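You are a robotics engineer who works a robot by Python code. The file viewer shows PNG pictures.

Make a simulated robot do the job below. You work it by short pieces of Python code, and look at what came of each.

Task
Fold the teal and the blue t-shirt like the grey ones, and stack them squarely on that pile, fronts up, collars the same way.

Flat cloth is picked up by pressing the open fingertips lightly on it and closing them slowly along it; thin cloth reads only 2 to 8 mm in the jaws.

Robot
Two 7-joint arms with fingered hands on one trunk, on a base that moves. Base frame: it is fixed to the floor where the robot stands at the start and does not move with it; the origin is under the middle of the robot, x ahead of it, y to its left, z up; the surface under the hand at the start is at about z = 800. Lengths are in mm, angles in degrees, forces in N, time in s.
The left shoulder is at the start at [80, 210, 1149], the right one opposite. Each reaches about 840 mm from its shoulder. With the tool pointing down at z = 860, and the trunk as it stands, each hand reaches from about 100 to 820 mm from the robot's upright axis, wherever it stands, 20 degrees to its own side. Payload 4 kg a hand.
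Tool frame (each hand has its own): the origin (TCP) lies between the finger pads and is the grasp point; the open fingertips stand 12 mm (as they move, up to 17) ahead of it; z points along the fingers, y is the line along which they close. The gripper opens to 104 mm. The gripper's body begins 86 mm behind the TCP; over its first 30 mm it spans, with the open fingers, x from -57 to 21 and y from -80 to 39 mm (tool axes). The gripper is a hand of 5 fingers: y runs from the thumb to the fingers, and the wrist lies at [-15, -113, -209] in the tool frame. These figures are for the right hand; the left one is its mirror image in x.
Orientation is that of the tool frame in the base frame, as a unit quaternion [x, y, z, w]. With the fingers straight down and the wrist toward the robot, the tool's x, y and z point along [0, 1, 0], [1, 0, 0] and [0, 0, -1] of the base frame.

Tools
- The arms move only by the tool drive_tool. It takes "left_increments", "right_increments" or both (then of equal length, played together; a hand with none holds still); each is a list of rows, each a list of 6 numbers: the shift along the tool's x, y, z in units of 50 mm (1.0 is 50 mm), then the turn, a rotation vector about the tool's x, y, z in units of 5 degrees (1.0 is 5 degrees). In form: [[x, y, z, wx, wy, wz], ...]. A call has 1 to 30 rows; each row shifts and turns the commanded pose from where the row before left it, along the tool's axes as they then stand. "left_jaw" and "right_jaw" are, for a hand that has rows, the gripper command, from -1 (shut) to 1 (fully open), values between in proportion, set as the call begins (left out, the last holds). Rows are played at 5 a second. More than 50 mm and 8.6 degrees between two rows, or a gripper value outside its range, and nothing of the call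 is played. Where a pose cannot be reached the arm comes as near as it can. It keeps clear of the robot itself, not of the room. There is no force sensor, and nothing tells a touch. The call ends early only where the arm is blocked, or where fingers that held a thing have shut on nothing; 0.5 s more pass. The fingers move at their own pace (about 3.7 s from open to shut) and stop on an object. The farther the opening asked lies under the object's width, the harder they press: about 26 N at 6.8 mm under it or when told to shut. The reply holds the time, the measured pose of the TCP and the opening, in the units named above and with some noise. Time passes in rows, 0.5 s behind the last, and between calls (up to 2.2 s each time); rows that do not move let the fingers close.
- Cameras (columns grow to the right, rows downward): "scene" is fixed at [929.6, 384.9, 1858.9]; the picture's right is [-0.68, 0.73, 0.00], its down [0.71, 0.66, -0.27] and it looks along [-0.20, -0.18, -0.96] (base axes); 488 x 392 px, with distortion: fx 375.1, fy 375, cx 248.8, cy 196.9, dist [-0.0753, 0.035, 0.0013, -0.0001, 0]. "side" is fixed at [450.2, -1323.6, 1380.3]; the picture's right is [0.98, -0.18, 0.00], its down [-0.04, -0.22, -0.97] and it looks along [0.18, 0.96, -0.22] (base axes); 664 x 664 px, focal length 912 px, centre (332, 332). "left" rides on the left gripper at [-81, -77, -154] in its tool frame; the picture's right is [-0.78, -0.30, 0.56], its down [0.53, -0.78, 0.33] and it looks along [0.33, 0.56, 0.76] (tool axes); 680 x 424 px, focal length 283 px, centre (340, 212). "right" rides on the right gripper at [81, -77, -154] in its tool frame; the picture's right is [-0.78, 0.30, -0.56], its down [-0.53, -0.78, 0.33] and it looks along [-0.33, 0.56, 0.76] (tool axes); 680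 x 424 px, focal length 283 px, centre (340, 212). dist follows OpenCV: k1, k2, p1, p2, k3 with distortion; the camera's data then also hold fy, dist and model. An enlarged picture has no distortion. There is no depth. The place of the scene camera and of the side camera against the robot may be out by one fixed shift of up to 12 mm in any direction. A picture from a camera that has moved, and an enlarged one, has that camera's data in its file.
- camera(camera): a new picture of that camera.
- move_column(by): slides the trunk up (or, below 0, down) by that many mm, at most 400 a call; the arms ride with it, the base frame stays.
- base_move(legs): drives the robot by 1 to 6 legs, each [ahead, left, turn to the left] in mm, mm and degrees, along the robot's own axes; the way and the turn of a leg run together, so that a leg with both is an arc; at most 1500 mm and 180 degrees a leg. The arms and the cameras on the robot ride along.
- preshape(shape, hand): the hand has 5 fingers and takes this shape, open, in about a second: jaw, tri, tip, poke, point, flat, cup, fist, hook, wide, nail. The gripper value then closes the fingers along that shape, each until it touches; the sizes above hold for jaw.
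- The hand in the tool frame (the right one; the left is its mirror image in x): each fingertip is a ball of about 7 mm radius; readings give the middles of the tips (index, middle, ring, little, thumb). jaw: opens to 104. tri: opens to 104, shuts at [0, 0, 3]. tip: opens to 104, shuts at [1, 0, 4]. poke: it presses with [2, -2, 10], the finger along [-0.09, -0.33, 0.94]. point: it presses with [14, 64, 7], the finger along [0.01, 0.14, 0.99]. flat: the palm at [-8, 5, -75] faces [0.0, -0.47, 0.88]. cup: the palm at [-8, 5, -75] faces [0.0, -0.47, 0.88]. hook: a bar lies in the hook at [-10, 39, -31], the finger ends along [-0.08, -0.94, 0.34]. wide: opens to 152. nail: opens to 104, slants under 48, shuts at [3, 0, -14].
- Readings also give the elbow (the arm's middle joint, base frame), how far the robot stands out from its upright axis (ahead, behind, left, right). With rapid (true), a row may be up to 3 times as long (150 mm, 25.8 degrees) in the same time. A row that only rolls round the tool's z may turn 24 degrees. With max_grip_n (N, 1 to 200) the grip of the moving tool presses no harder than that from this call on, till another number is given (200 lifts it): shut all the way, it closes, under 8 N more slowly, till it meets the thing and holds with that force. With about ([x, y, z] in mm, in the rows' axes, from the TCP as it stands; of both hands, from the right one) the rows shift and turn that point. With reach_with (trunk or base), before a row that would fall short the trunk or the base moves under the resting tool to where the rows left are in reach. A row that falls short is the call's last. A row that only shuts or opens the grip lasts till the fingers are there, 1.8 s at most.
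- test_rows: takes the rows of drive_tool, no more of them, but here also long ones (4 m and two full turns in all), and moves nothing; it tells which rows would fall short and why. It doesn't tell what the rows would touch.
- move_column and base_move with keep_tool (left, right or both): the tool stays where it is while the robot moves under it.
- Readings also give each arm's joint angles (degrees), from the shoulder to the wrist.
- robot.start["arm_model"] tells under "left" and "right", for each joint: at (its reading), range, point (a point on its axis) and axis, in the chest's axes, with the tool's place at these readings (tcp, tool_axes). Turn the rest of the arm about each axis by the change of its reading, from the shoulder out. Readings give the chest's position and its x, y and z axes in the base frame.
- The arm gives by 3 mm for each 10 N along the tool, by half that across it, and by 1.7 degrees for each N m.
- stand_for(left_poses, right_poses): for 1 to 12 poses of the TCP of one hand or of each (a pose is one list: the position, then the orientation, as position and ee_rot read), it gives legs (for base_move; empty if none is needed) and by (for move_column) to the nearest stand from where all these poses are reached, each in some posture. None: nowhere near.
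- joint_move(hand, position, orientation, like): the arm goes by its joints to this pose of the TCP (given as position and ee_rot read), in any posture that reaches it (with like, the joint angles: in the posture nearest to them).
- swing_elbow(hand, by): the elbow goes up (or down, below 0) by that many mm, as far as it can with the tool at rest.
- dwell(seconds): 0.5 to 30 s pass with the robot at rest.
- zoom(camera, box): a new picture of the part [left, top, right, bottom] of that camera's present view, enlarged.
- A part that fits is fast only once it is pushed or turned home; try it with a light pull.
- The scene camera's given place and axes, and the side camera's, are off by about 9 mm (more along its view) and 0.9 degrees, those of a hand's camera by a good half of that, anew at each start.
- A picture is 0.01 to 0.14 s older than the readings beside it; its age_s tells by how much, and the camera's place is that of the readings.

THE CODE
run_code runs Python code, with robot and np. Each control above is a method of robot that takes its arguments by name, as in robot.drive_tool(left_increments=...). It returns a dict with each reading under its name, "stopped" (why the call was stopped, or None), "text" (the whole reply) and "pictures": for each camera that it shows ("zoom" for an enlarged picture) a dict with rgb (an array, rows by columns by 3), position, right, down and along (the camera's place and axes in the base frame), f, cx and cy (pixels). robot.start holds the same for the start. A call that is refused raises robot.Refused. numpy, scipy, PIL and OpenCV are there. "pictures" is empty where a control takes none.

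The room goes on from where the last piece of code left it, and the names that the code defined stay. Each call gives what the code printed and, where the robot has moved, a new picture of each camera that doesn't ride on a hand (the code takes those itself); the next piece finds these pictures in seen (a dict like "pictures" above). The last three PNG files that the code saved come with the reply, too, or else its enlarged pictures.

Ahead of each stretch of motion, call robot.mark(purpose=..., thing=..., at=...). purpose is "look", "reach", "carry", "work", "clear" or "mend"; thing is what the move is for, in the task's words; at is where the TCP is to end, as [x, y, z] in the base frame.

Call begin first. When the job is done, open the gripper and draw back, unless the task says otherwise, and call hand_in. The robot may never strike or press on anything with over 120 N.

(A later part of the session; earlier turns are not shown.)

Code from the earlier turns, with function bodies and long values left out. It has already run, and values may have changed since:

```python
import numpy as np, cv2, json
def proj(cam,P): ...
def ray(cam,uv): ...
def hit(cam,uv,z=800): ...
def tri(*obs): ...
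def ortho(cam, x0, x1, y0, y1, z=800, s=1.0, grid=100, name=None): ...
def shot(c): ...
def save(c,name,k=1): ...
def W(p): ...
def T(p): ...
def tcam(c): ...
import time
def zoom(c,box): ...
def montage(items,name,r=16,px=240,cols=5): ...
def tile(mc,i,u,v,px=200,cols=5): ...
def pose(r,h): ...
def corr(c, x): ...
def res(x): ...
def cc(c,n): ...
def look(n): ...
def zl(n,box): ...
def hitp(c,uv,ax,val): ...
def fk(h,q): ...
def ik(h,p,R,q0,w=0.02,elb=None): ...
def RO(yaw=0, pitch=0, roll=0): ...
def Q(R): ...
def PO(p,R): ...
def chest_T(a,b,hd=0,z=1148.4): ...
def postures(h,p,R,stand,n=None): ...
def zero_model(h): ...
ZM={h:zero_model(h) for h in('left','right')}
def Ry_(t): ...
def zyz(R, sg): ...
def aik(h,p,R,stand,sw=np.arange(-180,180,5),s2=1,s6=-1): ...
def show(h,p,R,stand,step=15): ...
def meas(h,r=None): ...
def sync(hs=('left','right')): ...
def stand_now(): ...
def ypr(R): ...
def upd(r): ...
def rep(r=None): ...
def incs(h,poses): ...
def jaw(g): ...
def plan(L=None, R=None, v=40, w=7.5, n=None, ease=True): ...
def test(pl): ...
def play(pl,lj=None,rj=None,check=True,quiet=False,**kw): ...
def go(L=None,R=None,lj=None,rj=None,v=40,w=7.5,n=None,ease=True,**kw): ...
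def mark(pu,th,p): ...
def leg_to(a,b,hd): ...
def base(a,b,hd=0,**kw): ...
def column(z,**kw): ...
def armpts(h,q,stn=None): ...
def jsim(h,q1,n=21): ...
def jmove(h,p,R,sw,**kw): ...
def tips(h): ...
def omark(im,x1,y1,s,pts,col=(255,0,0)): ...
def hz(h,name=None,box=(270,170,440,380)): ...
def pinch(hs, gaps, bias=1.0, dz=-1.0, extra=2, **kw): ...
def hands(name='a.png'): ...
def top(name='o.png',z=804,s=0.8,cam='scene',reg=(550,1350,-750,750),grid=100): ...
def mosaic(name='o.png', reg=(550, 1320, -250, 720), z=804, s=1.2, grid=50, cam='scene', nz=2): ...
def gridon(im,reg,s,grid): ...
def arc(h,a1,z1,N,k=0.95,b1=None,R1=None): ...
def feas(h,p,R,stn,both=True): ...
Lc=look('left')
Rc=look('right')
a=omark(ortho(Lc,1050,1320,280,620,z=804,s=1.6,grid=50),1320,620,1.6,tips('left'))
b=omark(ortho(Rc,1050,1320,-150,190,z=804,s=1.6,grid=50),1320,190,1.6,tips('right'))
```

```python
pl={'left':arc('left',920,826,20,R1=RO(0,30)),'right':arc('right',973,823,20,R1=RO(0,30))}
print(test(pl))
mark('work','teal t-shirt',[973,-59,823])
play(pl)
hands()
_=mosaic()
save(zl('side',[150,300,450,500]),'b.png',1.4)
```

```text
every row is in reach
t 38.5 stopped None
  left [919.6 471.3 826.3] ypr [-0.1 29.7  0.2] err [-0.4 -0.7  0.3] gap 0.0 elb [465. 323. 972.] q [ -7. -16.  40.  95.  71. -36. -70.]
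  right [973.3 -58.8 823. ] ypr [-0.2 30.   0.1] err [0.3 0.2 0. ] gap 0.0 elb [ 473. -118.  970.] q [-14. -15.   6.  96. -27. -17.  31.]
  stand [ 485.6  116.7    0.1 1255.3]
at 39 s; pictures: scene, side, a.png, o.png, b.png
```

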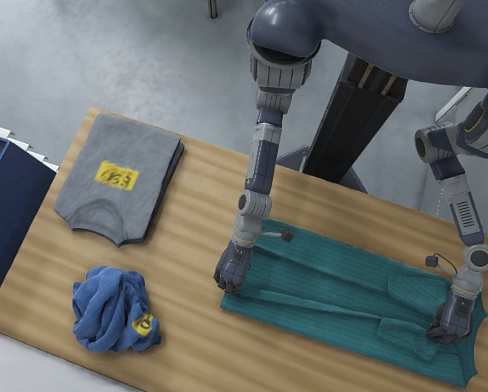

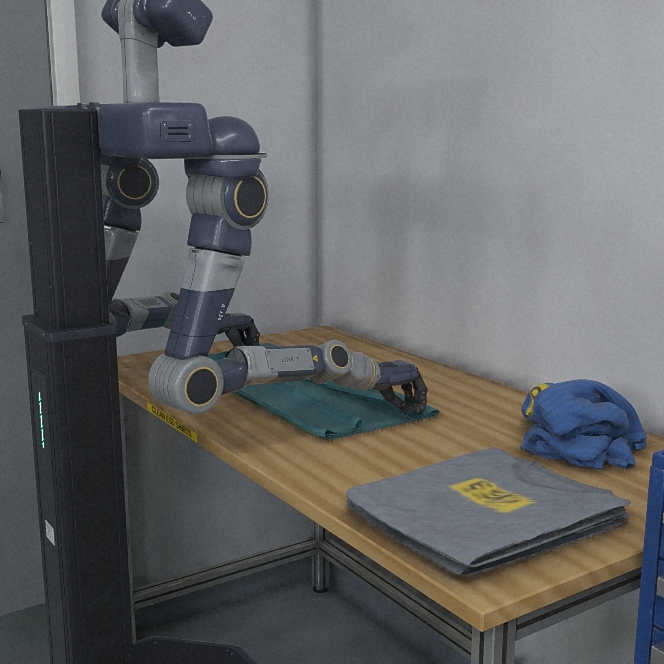

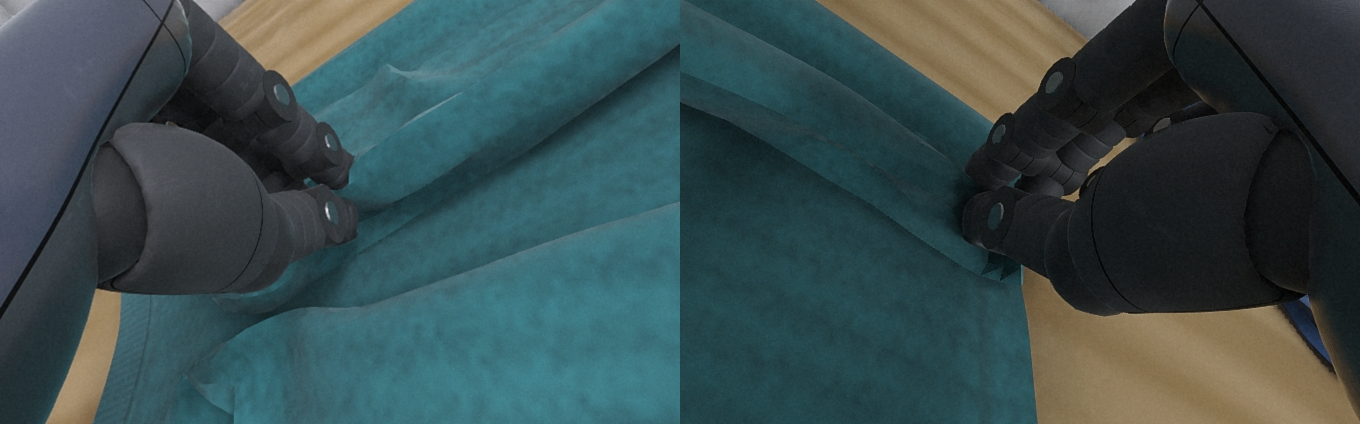

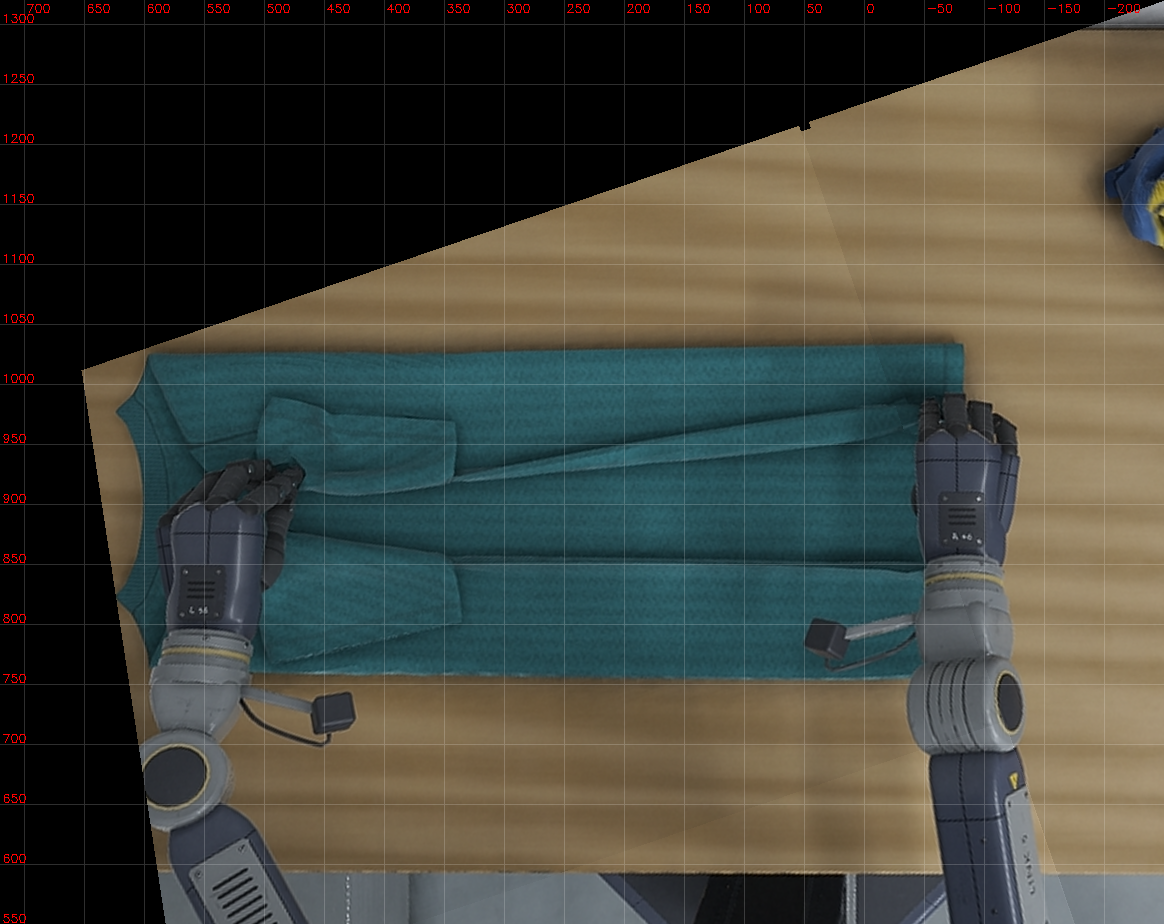

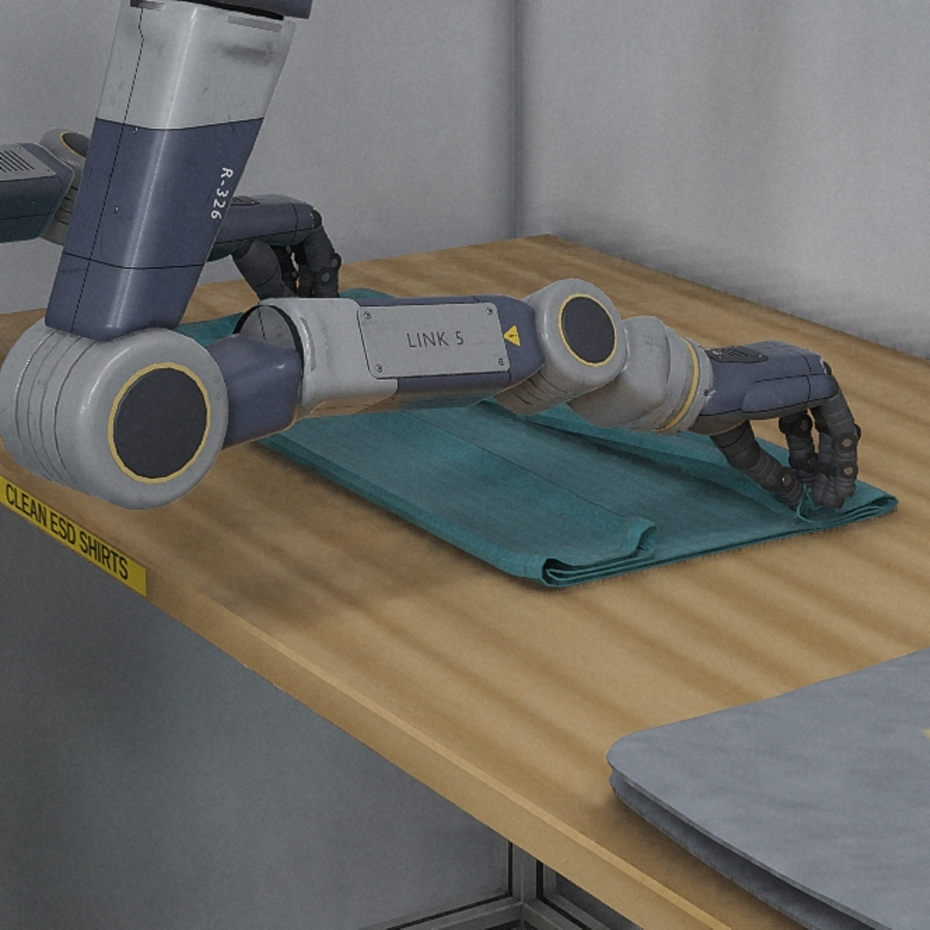

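```python
mark('work','teal t-shirt',[946,472,826])
go(L=[[934,472,858],[950,472,856],[946,472,826]],R=[[976,-59,832],[981,-59,832],[979,-59,822]],v=12)
_=mosaic()
```

```text
t 40.7 stopped None
  left [945.4 471.3 826.8] ypr [-0.1 29.7  0.2] err [-0.6 -0.7  0.8] gap 0.0 elb [492. 320. 964.] q [ -8. -11.  41.  92.  66. -37. -68.]
  right [979.1 -59.4 821.9] ypr [-0.2 30.   0.1] err [ 0.1 -0.4 -0.1] gap 0.0 elb [ 479. -117.  968.] q [-15. -14.   6.  96. -26. -17.  30.]
  stand [ 485.6  116.7    0.1 1255.3]
at 41 s; pictures: scene, side, o.png
```

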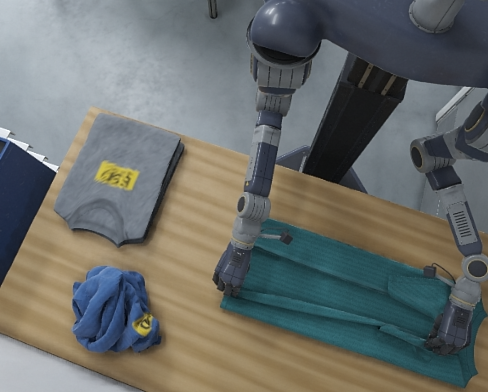

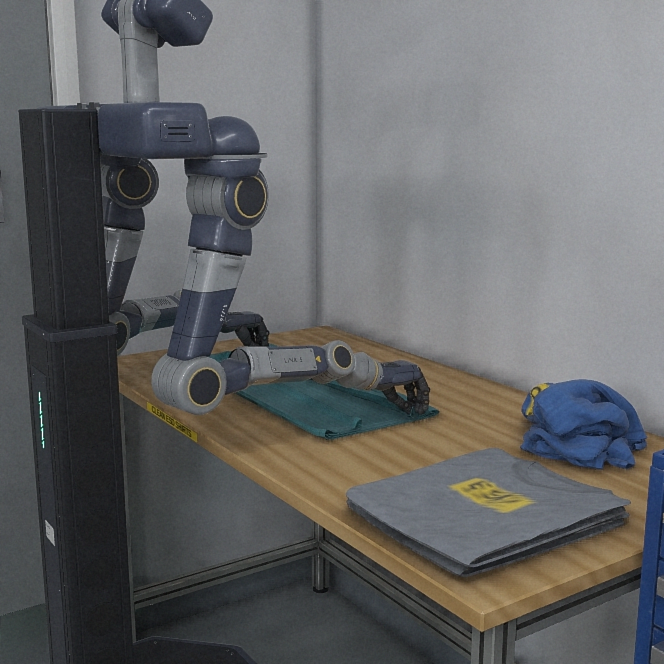

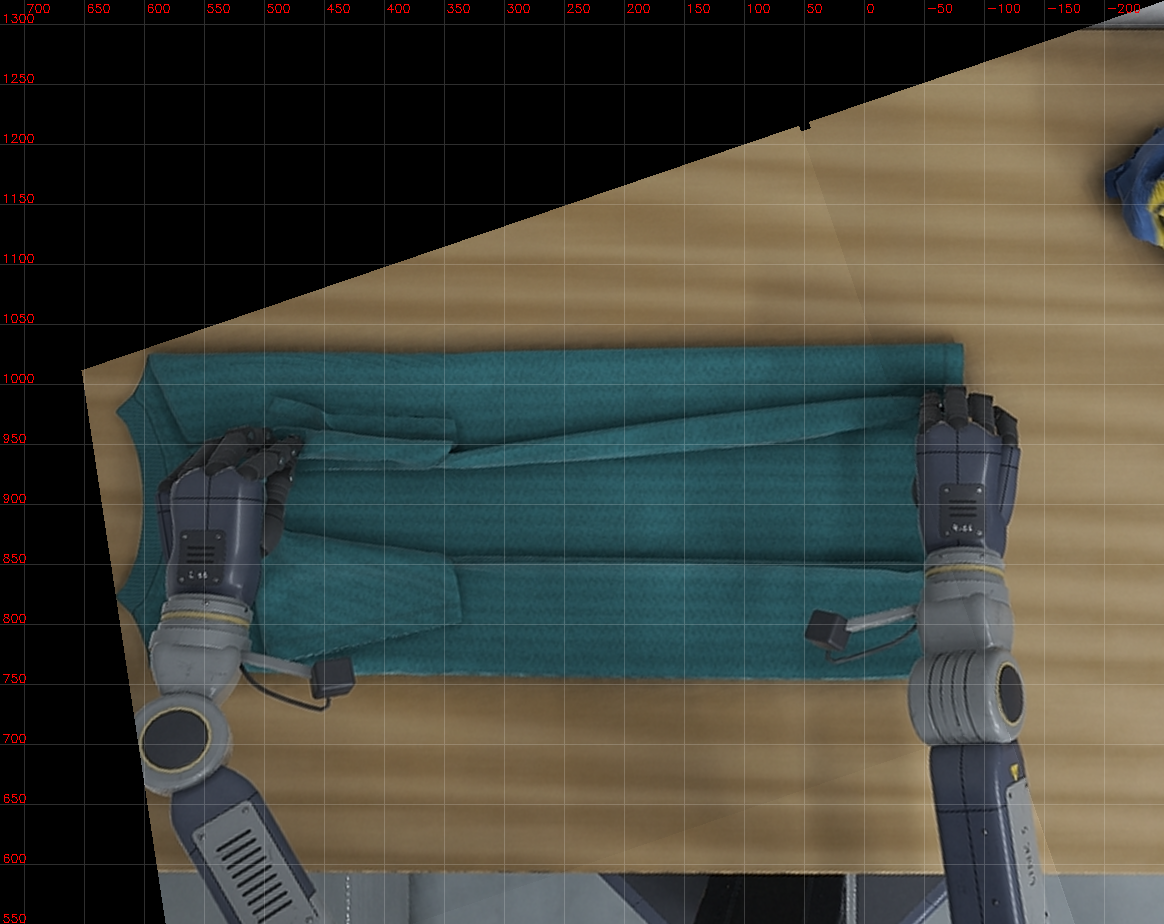

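```python
go(L=[([930,472,836],RO(0,26)),([918,472,828],RO(0,22))],R=[([976,-59,826],RO(0,26)),([972,-59,825],RO(0,22))],v=10)
mark('clear','teal t-shirt',[895,-59,860])
pl=plan(L=[([905,472,830],RO(0,10)),([885,472,838],RO(0,3)),([875,472,850],RO(0,0)),([870,472,885],RO())],
        R=[([957,-61,823],RO(0,10)),([930,-63,821],RO(0,2)),([905,-63,820],RO(0,0)),([890,-63,860],RO())],v=8,w=4,n=18)
play(pl,lj=32,rj=32)
_=mosaic()
save(zl('side',[150,300,450,500]),'b.png',1.4)
```

```text
t 42.4 stopped None
  left [917.8 471.3 828.3] ypr [-0.  21.7  0.1] err [-0.2 -0.7  0.3] gap 0.0 elb [483. 319. 966.] q [ -7. -13.  41.  99.  52. -44. -54.]
  right [972.2 -58.9 825. ] ypr [-0.1 21.9  0.4] err [0.2 0.1 0. ] gap 0.0 elb [ 490. -120.  965.] q [-20. -11.  12. 100. -12. -30.  17.]
  stand [ 485.6  116.7    0.1 1255.2]
t 46.6 stopped None
  left [869.5 471.5 885. ] ypr [ 0.2  0.1 -0.1] err [-0.5 -0.5  0. ] gap 33.6 elb [555. 310. 955.] q [ -5.   1.  46. 113.  23. -85. -37.]
  right [889.9 -62.9 859.8] ypr [-0.2  0.3  0.2] err [-0.1  0.1 -0.2] gap 32.8 elb [ 496. -118.  964.] q [-20. -10.  14. 117.  -2. -70.   8.]
  stand [ 485.6  116.7    0.1 1255.2]
at 47 s; pictures: scene, side, o.png, b.png
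```

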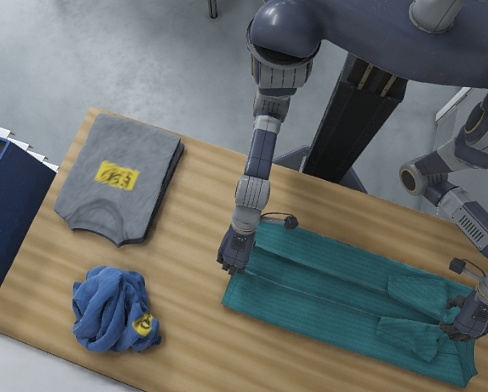

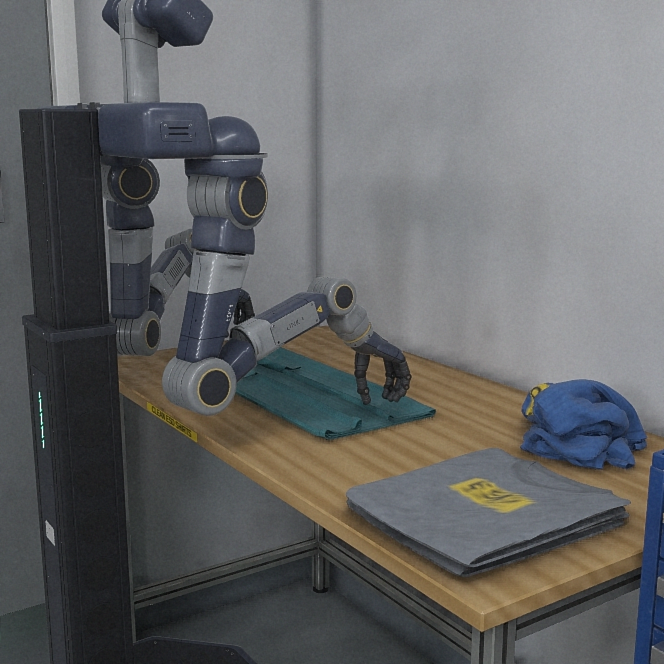

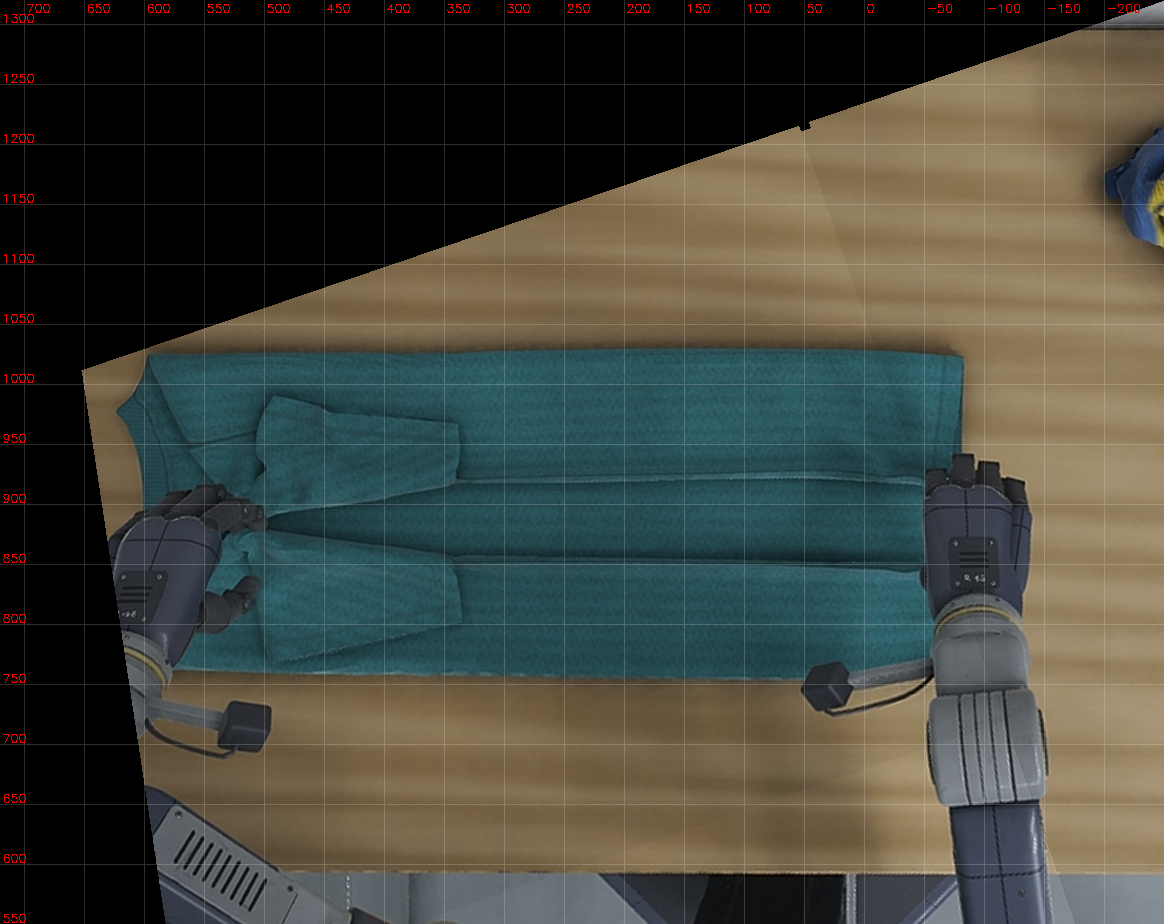

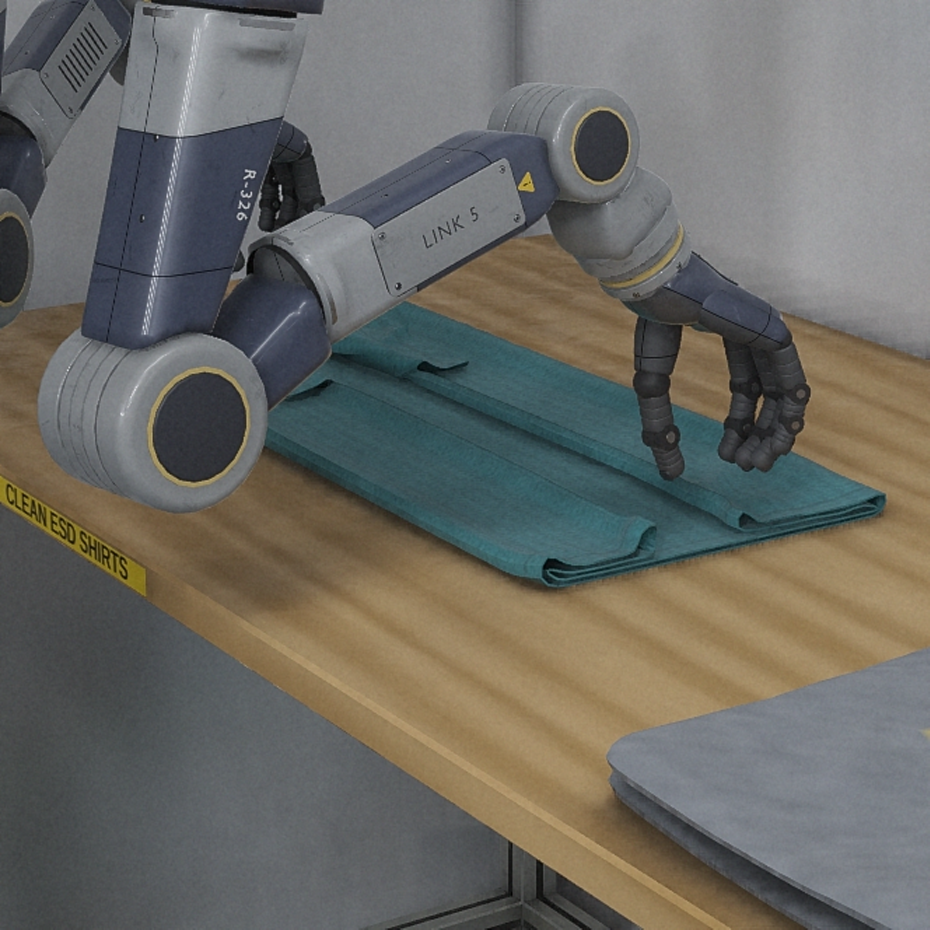

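```python
def segd(p1,q1,p2,q2):
    s=np.linspace(0,1,9)[:,None]; A=p1+(q1-p1)*s; d=q2-p2
    t=np.clip(((A-p2)@d)/max(d@d,1e-9),0,1); return np.linalg.norm(A-(p2+t[:,None]*d),axis=1).min()
def caps(h,p,R,stn,El):
    c,Rc_=chest_T(*stn); sg=1 if h=='right' else -1; p=np.array(p,float)
    Sh=c+Rc_@ZM[h][0][1]; Wr=p+R@np.array([-15*sg,-113,-209]); Kn=p+R@np.array([-17*sg,15,-80]); Ca=p+R@np.array([86*sg,-85,-165])
    return [(Sh,El,52),(El,Wr,48),(Wr,Kn,42),(Kn,p+R@np.array([-12*sg,0,-15]),32),(Ca,Ca+0.1,24)]
def dual(pL,RL,pR,RR,stn,sws=np.arange(-40,61,20),det=False):
    C={}
    for h,p,R in(('left',pL,RL),('right',pR,RR)):
        C[h]=[]
        for s2 in(1,-1):
            r=aik(h,p,R,stn,sws,s2=s2)
            if r is None or r[0][0,3]<12: return (-999,h)
            for q,mg,El,sw in zip(*r):
                if mg>5 and El[2]>900 and El[1]<600: C[h].append((sw,s2,caps(h,p,R,stn,El)))
        if not C[h]: return (-998,h)
    best=(-900,)
    for a in C['left']:
        for b in C['right']:
            d=min(segd(x[0],x[1],y[0],y[1])-x[2]-y[2] for i,x in enumerate(a[2]) for j,y in enumerate(b[2]))
            sc=min(d,40)-0.05*(abs(a[0])+abs(b[0]))
            if sc>best[0]: best=(round(sc,1),round(d),a[:2],b[:2])
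    return best
def cases(be):
    bf=be-330
    return [([1008,-62,812],RO(-95),[776,-62,812],RO(-80)),([1008,bf+30,1130],RO(-95,15),[776,bf+30,1130],RO(-80,15)),([1008,be,830],RO(-95,25),[776,be,830],RO(-80,25)),([1008,bf,820],RO(-95),[776,bf,820],RO(-80))]
t0=time.time()
for be in(130,200):
  for hd in(-20,-35,-50):
    for a0,b0 in((430,200),(500,200),(430,300),(500,300),(500,370)):
        stn=(a0,b0,hd,1300); print(be,stn,[dual(*c,stn) for c in cases(be)])
print(time.time()-t0)
```

```text
130 (430, 200, -20, 1300) [(-999, 'left'), (-999, 'left'), (np.float64(37.0), 48, (np.int64(40), 1), (np.int64(-20), 1)), (-999, 'left')]
130 (500, 200, -20, 1300) [(np.float64(36.0), 36, (np.int64(0), 1), (np.int64(0), -1)), (np.float64(39.0), 46, (np.int64(0), 1), (np.int64(-20), 1)), (np.float64(36.0), 52, (np.int64(40), 1), (np.int64(-40), -1)), (-999, 'left')]
130 (430, 300, -20, 1300) [(-999, 'left'), (-999, 'left'), (np.float64(40.0), 51, (np.int64(0), 1), (np.int64(0), 1)), (-999, 'left')]
130 (500, 300, -20, 1300) [(-999, 'left'), (-999, 'left'), (np.float64(38.0), 52, (np.int64(20), 1), (np.int64(-20), -1)), (-999, 'left')]
130 (500, 370, -20, 1300) [(-999, 'left'), (-999, 'left'), (np.float64(40.0), 52, (np.int64(0), 1), (np.int64(0), 1)), (-999, 'left')]
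130 (430, 200, -35, 1300) [(np.float64(36.0), 36, (np.int64(0), 1), (np.int64(0), 1)), (np.float64(39.0), 46, (np.int64(0), 1), (np.int64(-20), 1)), (np.float64(37.0), 52, (np.int64(60), 1), (np.int64(0), 1)), (-999, 'left')]
130 (500, 200, -35, 1300) [(np.float64(36.0), 36, (np.int64(0), 1), (np.int64(0), 1)), (np.float64(39.0), 46, (np.int64(0), 1), (np.int64(-20), 1)), (np.float64(37.0), 47, (np.int64(40), 1), (np.int64(-20), 1)), (-999, 'left')]
130 (430, 300, -35, 1300) [(-999, 'left'), (-999, 'left'), (np.float64(39.0), 42, (np.int64(20), 1), (np.int64(0), 1)), (-999, 'left')]
130 (500, 300, -35, 1300) [(np.float64(36.0), 36, (np.int64(0), 1), (np.int64(0), 1)), (np.float64(40.0), 46, (np.int64(0), 1), (np.int64(0), 1)), (np.float64(39.0), 52, (np.int64(20), 1), (np.int64(0), 1)), (-999, 'left')]
130 (500, 370, -35, 1300) [(-999, 'left'), (-999, 'left'), (np.float64(40.0), 51, (np.int64(0), 1), (np.int64(0), 1)), (-999, 'left')]
130 (430, 200, -50, 1300) [(np.float64(36.0), 36, (np.int64(0), 1), (np.int64(0), 1)), (np.float64(40.0), 46, (np.int64(0), 1), (np.int64(0), 1)), (-999, 'right'), (-999, 'left')]
130 (500, 200, -50, 1300) [(np.float64(36.0), 36, (np.int64(0), 1), (np.int64(0), 1)), (np.float64(39.0), 46, (np.int64(0), 1), (np.int64(-20), 1)), (np.float64(37.0), 52, (np.int64(60), -1), (np.int64(0), 1)), (np.float64(36.0), 36, (np.int64(0), 1), (np.int64(0), 1))]
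130 (430, 300, -50, 1300) [(np.float64(36.0), 36, (np.int64(0), 1), (np.int64(0), 1)), (np.float64(40.0), 46, (np.int64(0), 1), (np.int64(0), 1)), (np.float64(38.0), 52, (np.int64(40), 1), (np.int64(0), 1)), (-999, 'left')]
130 (500, 300, -50, 1300) [(np.float64(36.0), 36, (np.int64(0), 1), (np.int64(0), 1)), (np.float64(40.0), 46, (np.int64(0), 1), (np.int64(0), 1)), (np.float64(38.0), 52, (np.int64(40), 1), (np.int64(0), 1)), (-999, 'left')]
130 (500, 370, -50, 1300) [(np.float64(36.0), 36, (np.int64(0), 1), (np.int64(0), 1)), (np.float64(40.0), 46, (np.int64(0), 1), (np.int64(0), 1)), (np.float64(39.0), 52, (np.int64(20), 1), (np.int64(0), 1)), (-999, 'left')]
200 (430, 200, -20, 1300) [(-999, 'left'), (np.float64(39.0), 46, (np.int64(0), 1), (np.int64(-20), 1)), (-999, 'right'), (-999, 'left')]
200 (500, 200, -20, 1300) [(np.float64(36.0), 36, (np.int64(0), 1), (np.int64(0), -1)), (np.float64(38.0), 46, (np.int64(0), 1), (np.int64(-40), 1)), (-998, 'right'), (-999, 'left')]
200 (430, 300, -20, 1300) [(-999, 'left'), (-999, 'left'), (np.float64(37.0), 52, (np.int64(40), 1), (np.int64(-20), 1)), (-999, 'left')]
200 (500, 300, -20, 1300) [(-999, 'left'), (np.float64(39.0), 46, (np.int64(0), 1), (np.int64(-20), 1)), (np.float64(36.0), 52, (np.int64(40), 1), (np.int64(-40), -1)), (-999, 'left')]
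200 (500, 370, -20, 1300) [(-999, 'left'), (-999, 'left'), (np.float64(38.0), 52, (np.int64(20), 1), (np.int64(-20), -1)), (-999, 'left')]
200 (430, 200, -35, 1300) [(np.float64(36.0), 36, (np.int64(0), 1), (np.int64(0), 1)), (np.float64(39.0), 46, (np.int64(0), 1), (np.int64(-20), 1)), (-999, 'right'), (-999, 'left')]
200 (500, 200, -35, 1300) [(np.float64(36.0), 36, (np.int64(0), 1), (np.int64(0), 1)), (np.float64(39.0), 46, (np.int64(0), 1), (np.int64(-20), 1)), (np.float64(37.0), 52, (np.int64(60), 1), (np.int64(0), 1)), (np.float64(36.0), 36, (np.int64(0), 1), (np.int64(0), 1))]
200 (430, 300, -35, 1300) [(-999, 'left'), (np.float64(39.0), 46, (np.int64(0), 1), (np.int64(-20), 1)), (np.float64(38.0), 48, (np.int64(40), 1), (np.int64(0), 1)), (-999, 'left')]
200 (500, 300, -35, 1300) [(np.float64(36.0), 36, (np.int64(0), 1), (np.int64(0), 1)), (np.float64(39.0), 46, (np.int64(0), 1), (np.int64(-20), 1)), (np.float64(37.0), 52, (np.int64(40), 1), (np.int64(-20), 1)), (-999, 'left')]
200 (500, 370, -35, 1300) [(-999, 'left'), (np.float64(40.0), 46, (np.int64(0), 1), (np.int64(0), 1)), (np.float64(39.0), 52, (np.int64(20), 1), (np.int64(0), 1)), (-999, 'left')]
200 (430, 200, -50, 1300) [(np.float64(36.0), 36, (np.int64(0), 1), (np.int64(0), 1)), (np.float64(39.0), 46, (np.int64(0), 1), (np.int64(-20), 1)), (-999, 'right'), (np.float64(36.0), 36, (np.int64(0), 1), (np.int64(0), 1))]
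200 (500, 200, -50, 1300) [(np.float64(36.0), 36, (np.int64(0), 1), (np.int64(0), 1)), (np.float64(39.0), 46, (np.int64(0), 1), (np.int64(-20), 1)), (-999, 'right'), (np.float64(36.0), 36, (np.int64(0), 1), (np.int64(0), 1))]
200 (430, 300, -50, 1300) [(np.float64(36.0), 36, (np.int64(0), 1), (np.int64(0), 1)), (np.float64(40.0), 46, (np.int64(0), 1), (np.int64(0), 1)), (-999, 'right'), (-999, 'left')]
200 (500, 300, -50, 1300) [(np.float64(36.0), 36, (np.int64(0), 1), (np.int64(0), 1)), (np.float64(40.0), 46, (np.int64(0), 1), (np.int64(0), 1)), (np.float64(37.0), 52, (np.int64(60), -1), (np.int64(0), 1)), (np.float64(36.0), 36, (np.int64(0), 1), (np.int64(0), 1))]
200 (500, 370, -50, 1300) [(np.float64(36.0), 36, (np.int64(0), 1), (np.int64(0), 1)), (np.float64(40.0), 46, (np.int64(0), 1), (np.int64(0), 1)), (np.float64(38.0), 52, (np.int64(40), 1), (np.int64(0), 1)), (-999, 'left')]
0.8964943885803223
at 47 s; pictures: none, as the robot has not moved
```

```python
mark('work','teal t-shirt',[895,-66,823])
go(R=[([850,-66,845],RO(0,8)),([843,-66,824],RO(0,8)),([895,-66,823],RO(0,8)),([905,-60,865],RO(0,4))],v=16)
save(zl('side',[290,370,450,470]),'b.png')
print(hit(look('scene'),(385,55),0))
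mark('reach','teal t-shirt',[776,-60,850])
column(1300)
base(490,280,-45)
```

```text
t 49.5 stopped None
  left [869.5 471.4 885.3] ypr [ 0.2  0.1 -0.1] err [-0.5 -0.6  0.3] gap 33.6 elb [555. 310. 955.] q [ -5.   1.  46. 113.  23. -85. -37.]
  right [904.6 -59.7 864.8] ypr [-0.1  3.9 -0.1] err [-0.4  0.3 -0.2] gap 32.8 elb [ 498. -121.  963.] q [-24. -10.  16. 116.  -4. -66.  10.]
  stand [ 485.6  116.6    0.1 1255. ]
[-589.3  299.3   -0. ]
t 50.6 stopped None
  left [869.7 470.9 929.6] ypr [ 0.2  0.1 -0.1] err [0. 0. 0.] gap 33.6 elb [ 555.  310. 1000.] q [ -7.   1.  48. 113.  23. -85. -37.]
  right [904.5 -59.9 909.7] ypr [-0.1  3.8  0. ] err [0. 0. 0.] gap 32.8 elb [ 497. -122. 1008.] q [-25. -10.  17. 116.  -4. -66.  10.]
  stand [ 485.6  116.7    0.1 1299.6]
t 53.2 stopped None
  left [1014.2  265.   929.9] ypr [-44.3  -0.1  -0.1] err [0. 0. 0.] gap 33.6 elb [ 677.  370. 1000.] q [ -7.   1.  48. 113.  23. -85. -37.]
  right [ 668.  -139.2  909.3] ypr [-44.4   3.8   0. ] err [0. 0. 0.] gap 32.8 elb [ 333.  102. 1008.] q [-25. -10.  17. 116.  -4. -66.  10.]
  stand [ 488.5  278.   -44.4 1299.7]
at 53 s; pictures: scene, side, b.png
```

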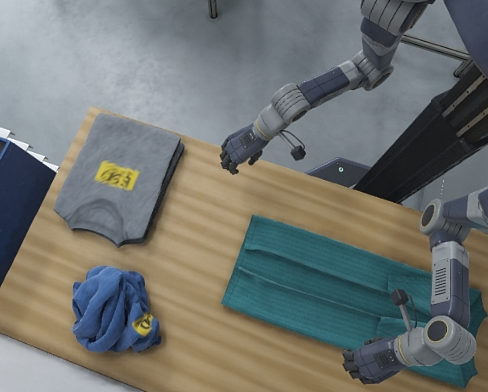

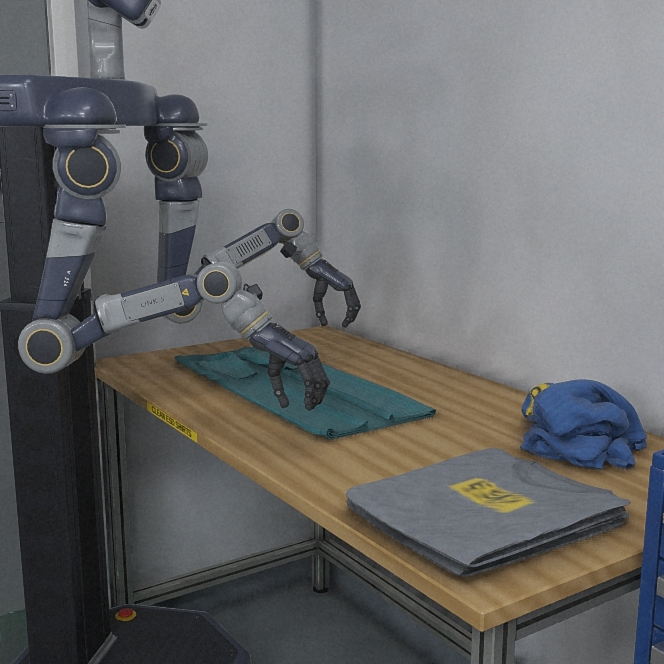

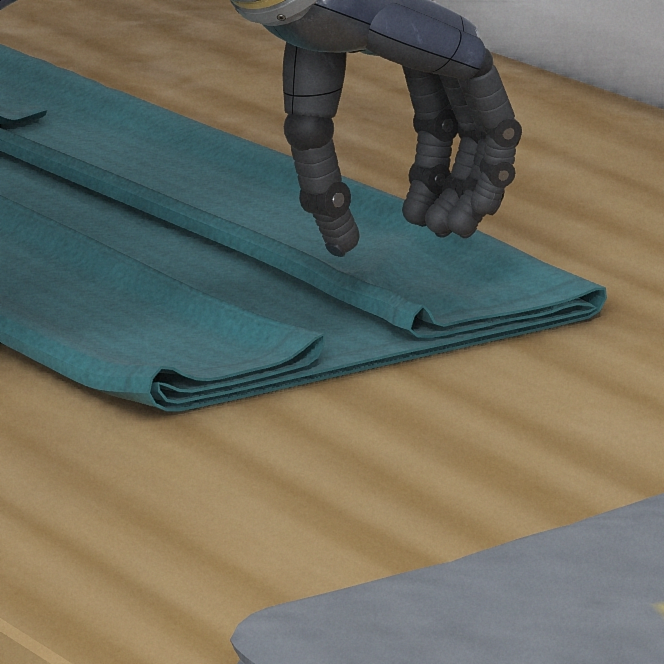

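```python
_=mosaic(reg=(700,1100,-150,150),s=2,z=807)
RLh,RRh=RO(-94,-3),RO(-82,-3)
pl=plan(L=[([1005,-40,870],RLh),([1003,-60,813],RLh),([1003,-150,1250],RO(-94,25)),([1003,200,830],RO(-94,25))],R=[([765,-65,870],RRh),([776,-60,813],RRh),([776,-150,1250],RO(-82,25)),([776,200,830],RO(-82,25))])
print(test(pl))
go(L=[([1005,-30,875],RLh),([1004,-60,835],RLh)],R=[([762,-70,875],RRh),([776,-60,835],RRh)],lj=44,rj=44)
Lc=look('left');Rc=look('right')
a=omark(ortho(Lc,900,1100,-150,50,z=808,s=2.5,grid=50),1100,50,2.5,tips('left'))
b=omark(ortho(Rc,700,900,-150,50,z=808,s=2.5,grid=50),900,50,2.5,tips('right'))
save(np.hstack([a,b]),'a.png')
```

```text
left hand would fall short: row 30 (row 30: the arm would meet the other arm; short by 23.0 mm and 0.0 degrees; another posture of the arm reaches the last pose; with reach_with the robot looks for a place from which the rows are in reach) | right hand would fall short: row 29, 30 (row 29: the arm would meet the other arm; short by 33.0 mm and 0.0 degrees; no clear posture reaches the last pose from here; it does with the base -71.0 mm ahead and 71.0 to the left; with reach_with the robot looks for a place from which the rows are in reach)
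t 56.0 stopped None
  left [1004.6  -59.5  835.2] ypr [-93.7  -3.1  -0. ] err [0.6 0.5 0.2] gap 44.3 elb [ 780.  219. 1057.] q [-13.  39.  28.  49.  13. -68. -64.]
  right [775.7 -59.3 835.3] ypr [-81.9  -2.9  -0. ] err [-0.3  0.7  0.3] gap 43.5 elb [ 448.   69. 1003.] q [-39.  13.   0.  82. -33. -87.  76.]
  stand [ 488.4  278.1  -44.4 1299.6]
at 56 s; pictures: scene, side, o.png, a.png
```

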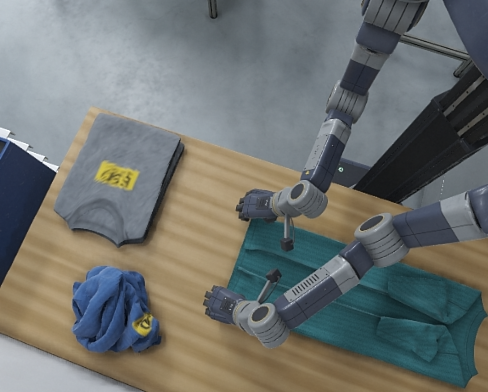

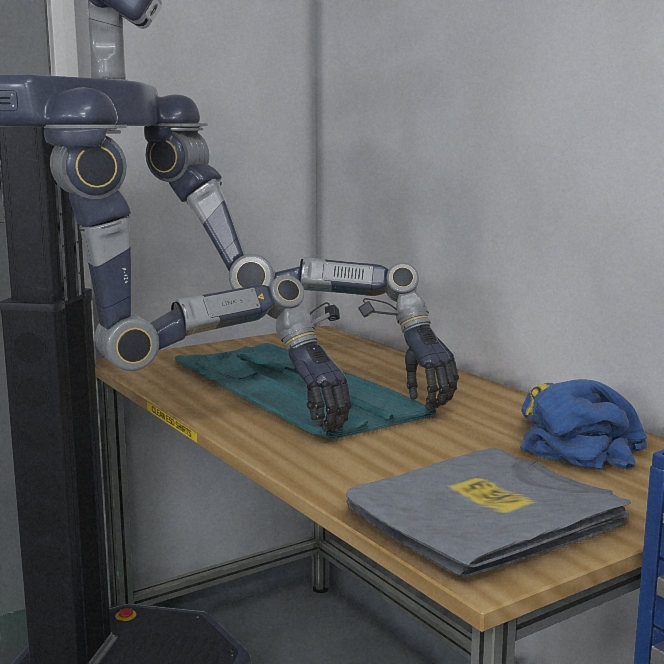

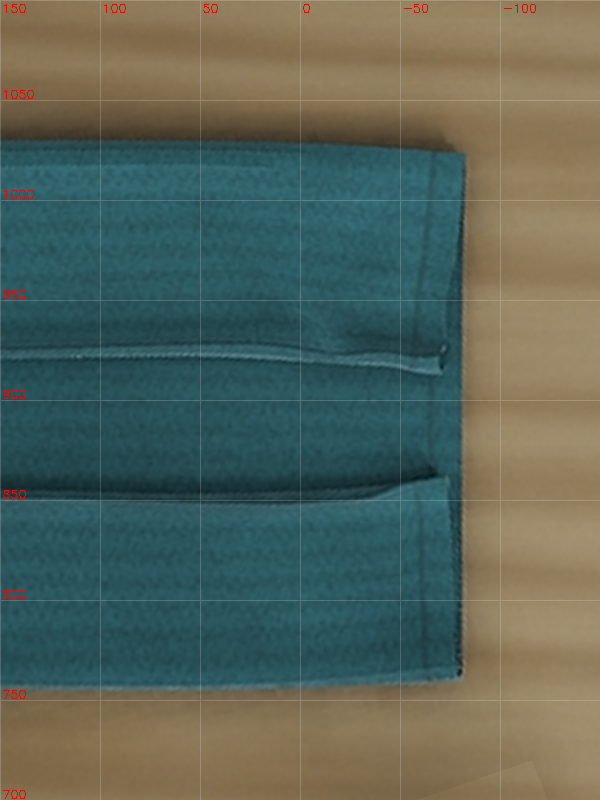

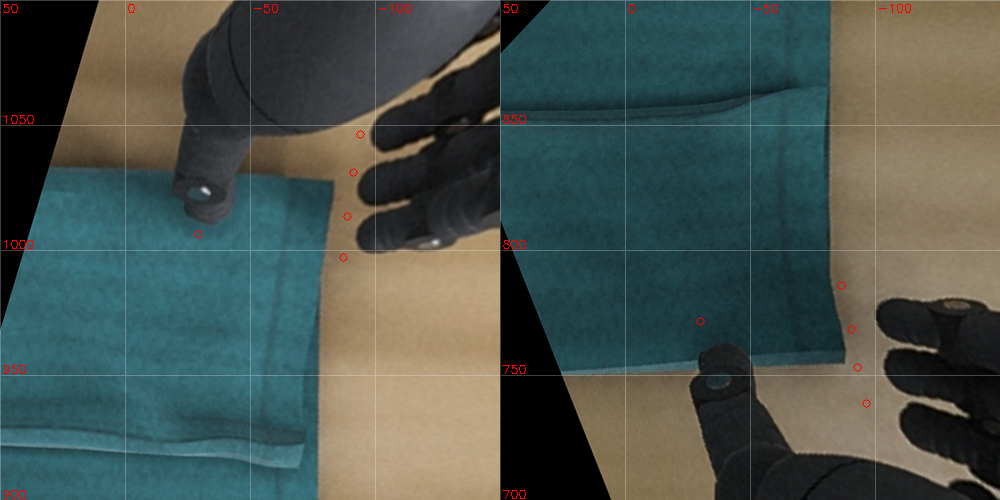

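```python
for be,pt,yr in((130,20,-82),(130,25,-82),(150,20,-78),(170,15,-78),(100,25,-82)):
    pl=plan(L=[([1003,-60,813],RLh),([1003,-170,1280],RO(-94,25)),([1003,-100,1100],RO(-94,25)),([1003,be,830],RO(-94,pt)),([1003,be+60,830],RO(-94,0))],R=[([776,-60,813],RRh),([776,-170,1280],RO(-82,25)),([776,-100,1100],RO(-82,25)),([776,be,830],RO(yr,pt)),([776,be+60,830],RO(yr,0))])
    print(be,pt,yr,test(pl))
```

```text
130 20 -82 every row is in reach
130 25 -82 every row is in reach
150 20 -78 every row is in reach
170 15 -78 every row is in reach
100 25 -82 every row is in reach
at 56 s; pictures: scene, side
```

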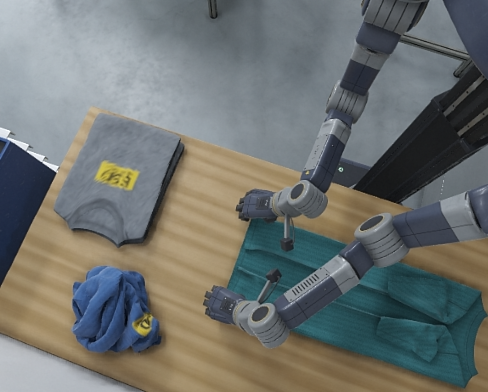

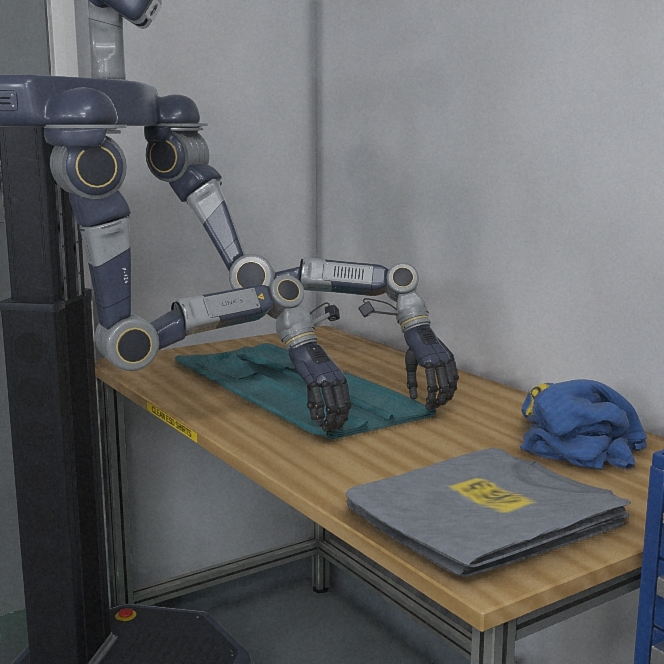

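```python
go(L=[([1003,-59,813.5],RLh)],R=[([777,-59,813.5],RRh)],v=8)
mark('work','teal t-shirt',[776,-42,813])
pinch(['left','right'],[44,44],bias=-0.8)
hands()
save(zl('side',[290,370,450,470]),'b.png')
```

```text
t 57.4 stopped None
  left [1003.2  -58.4  814.4] ypr [-93.7  -3.    0.1] err [0.2 0.6 0.9] gap 44.5 elb [ 781.  222. 1056.] q [-13.  39.  28.  46.  14. -64. -66.]
  right [777.  -58.1 814.4] ypr [-81.9  -2.8   0.1] err [-0.   0.9  0.9] gap 43.5 elb [ 447.   68. 1003.] q [-39.  13.  -0.  78. -34. -84.  79.]
  stand [ 488.4  278.1  -44.4 1299.6]
t 59.9 stopped None
  left [1004.5  -43.7  815.4] ypr [-93.7  -3.    0.1] err [0.5 0.2 2.9] gap 0.0 elb [ 777.  229. 1050.] q [-12.  37.  28.  49.  14. -66. -66.]
  right [775.3 -43.  814.4] ypr [-81.9  -2.9   0.2] err [0.4 0.9 1.9] gap 0.0 elb [ 444.   69. 1002.] q [-41.  12.  -1.  79. -33. -85.  81.]
  stand [ 488.4  278.1  -44.4 1299.6]
at 61 s; pictures: scene, side, a.png, b.png
```

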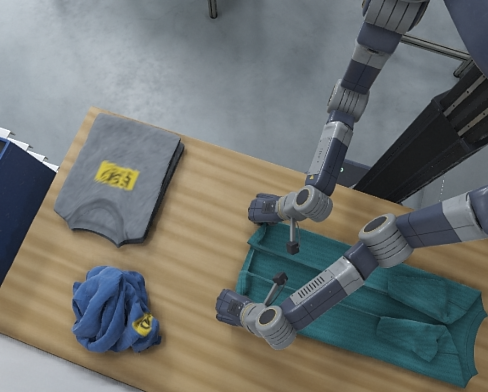

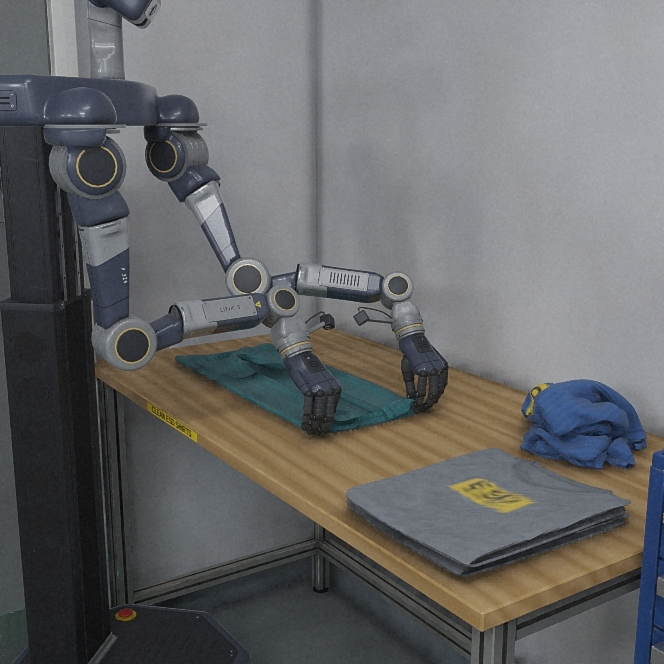

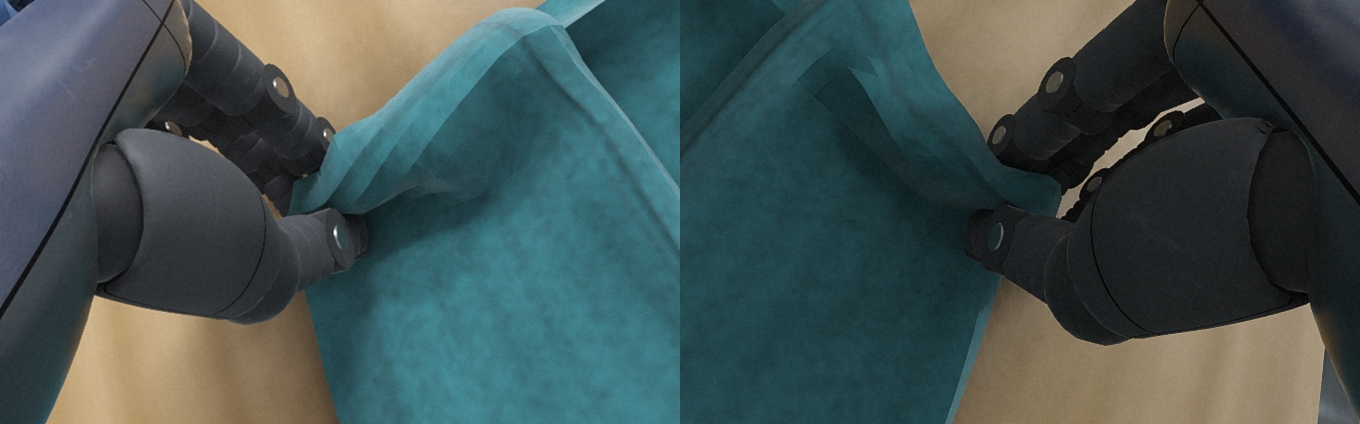

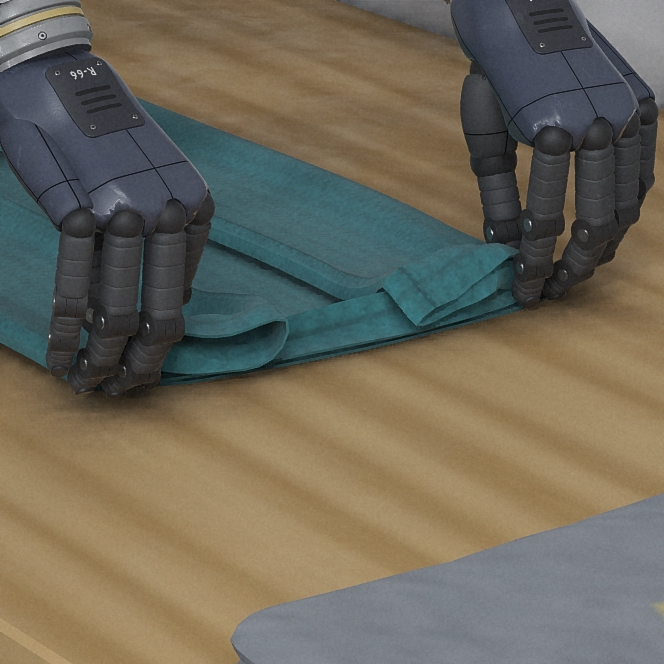

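```python
mark('work','teal t-shirt',[776,-170,1230])
go(L=[([1005,-80,880],RO(-94,3)),([1005,-145,1050],RO(-94,15)),([1005,-170,1230],RO(-94,22))],R=[([775,-80,880],RO(-82,3)),([775,-145,1050],RO(-82,15)),([775,-170,1230],RO(-82,22))],v=28)
_=mosaic()
```

```text
t 65.1 stopped None
  left [1005.9 -169.3 1230.3] ypr [-94.1  21.8   0.1] err [0.9 0.7 0.3] gap 0.0 elb [ 829.  127. 1191.] q [-15.  72.  25.  60.  19. -89. -46.]
  right [ 775.1 -169.2 1230.8] ypr [-81.9  22.2  -0.1] err [0.1 0.8 0.8] gap 0.0 elb [ 630.   75. 1106.] q [ -44.   54.   12.  102.  -68. -103.   22.]
  stand [ 488.5  278.2  -44.4 1299.7]
at 66 s; pictures: scene, side, o.png
```

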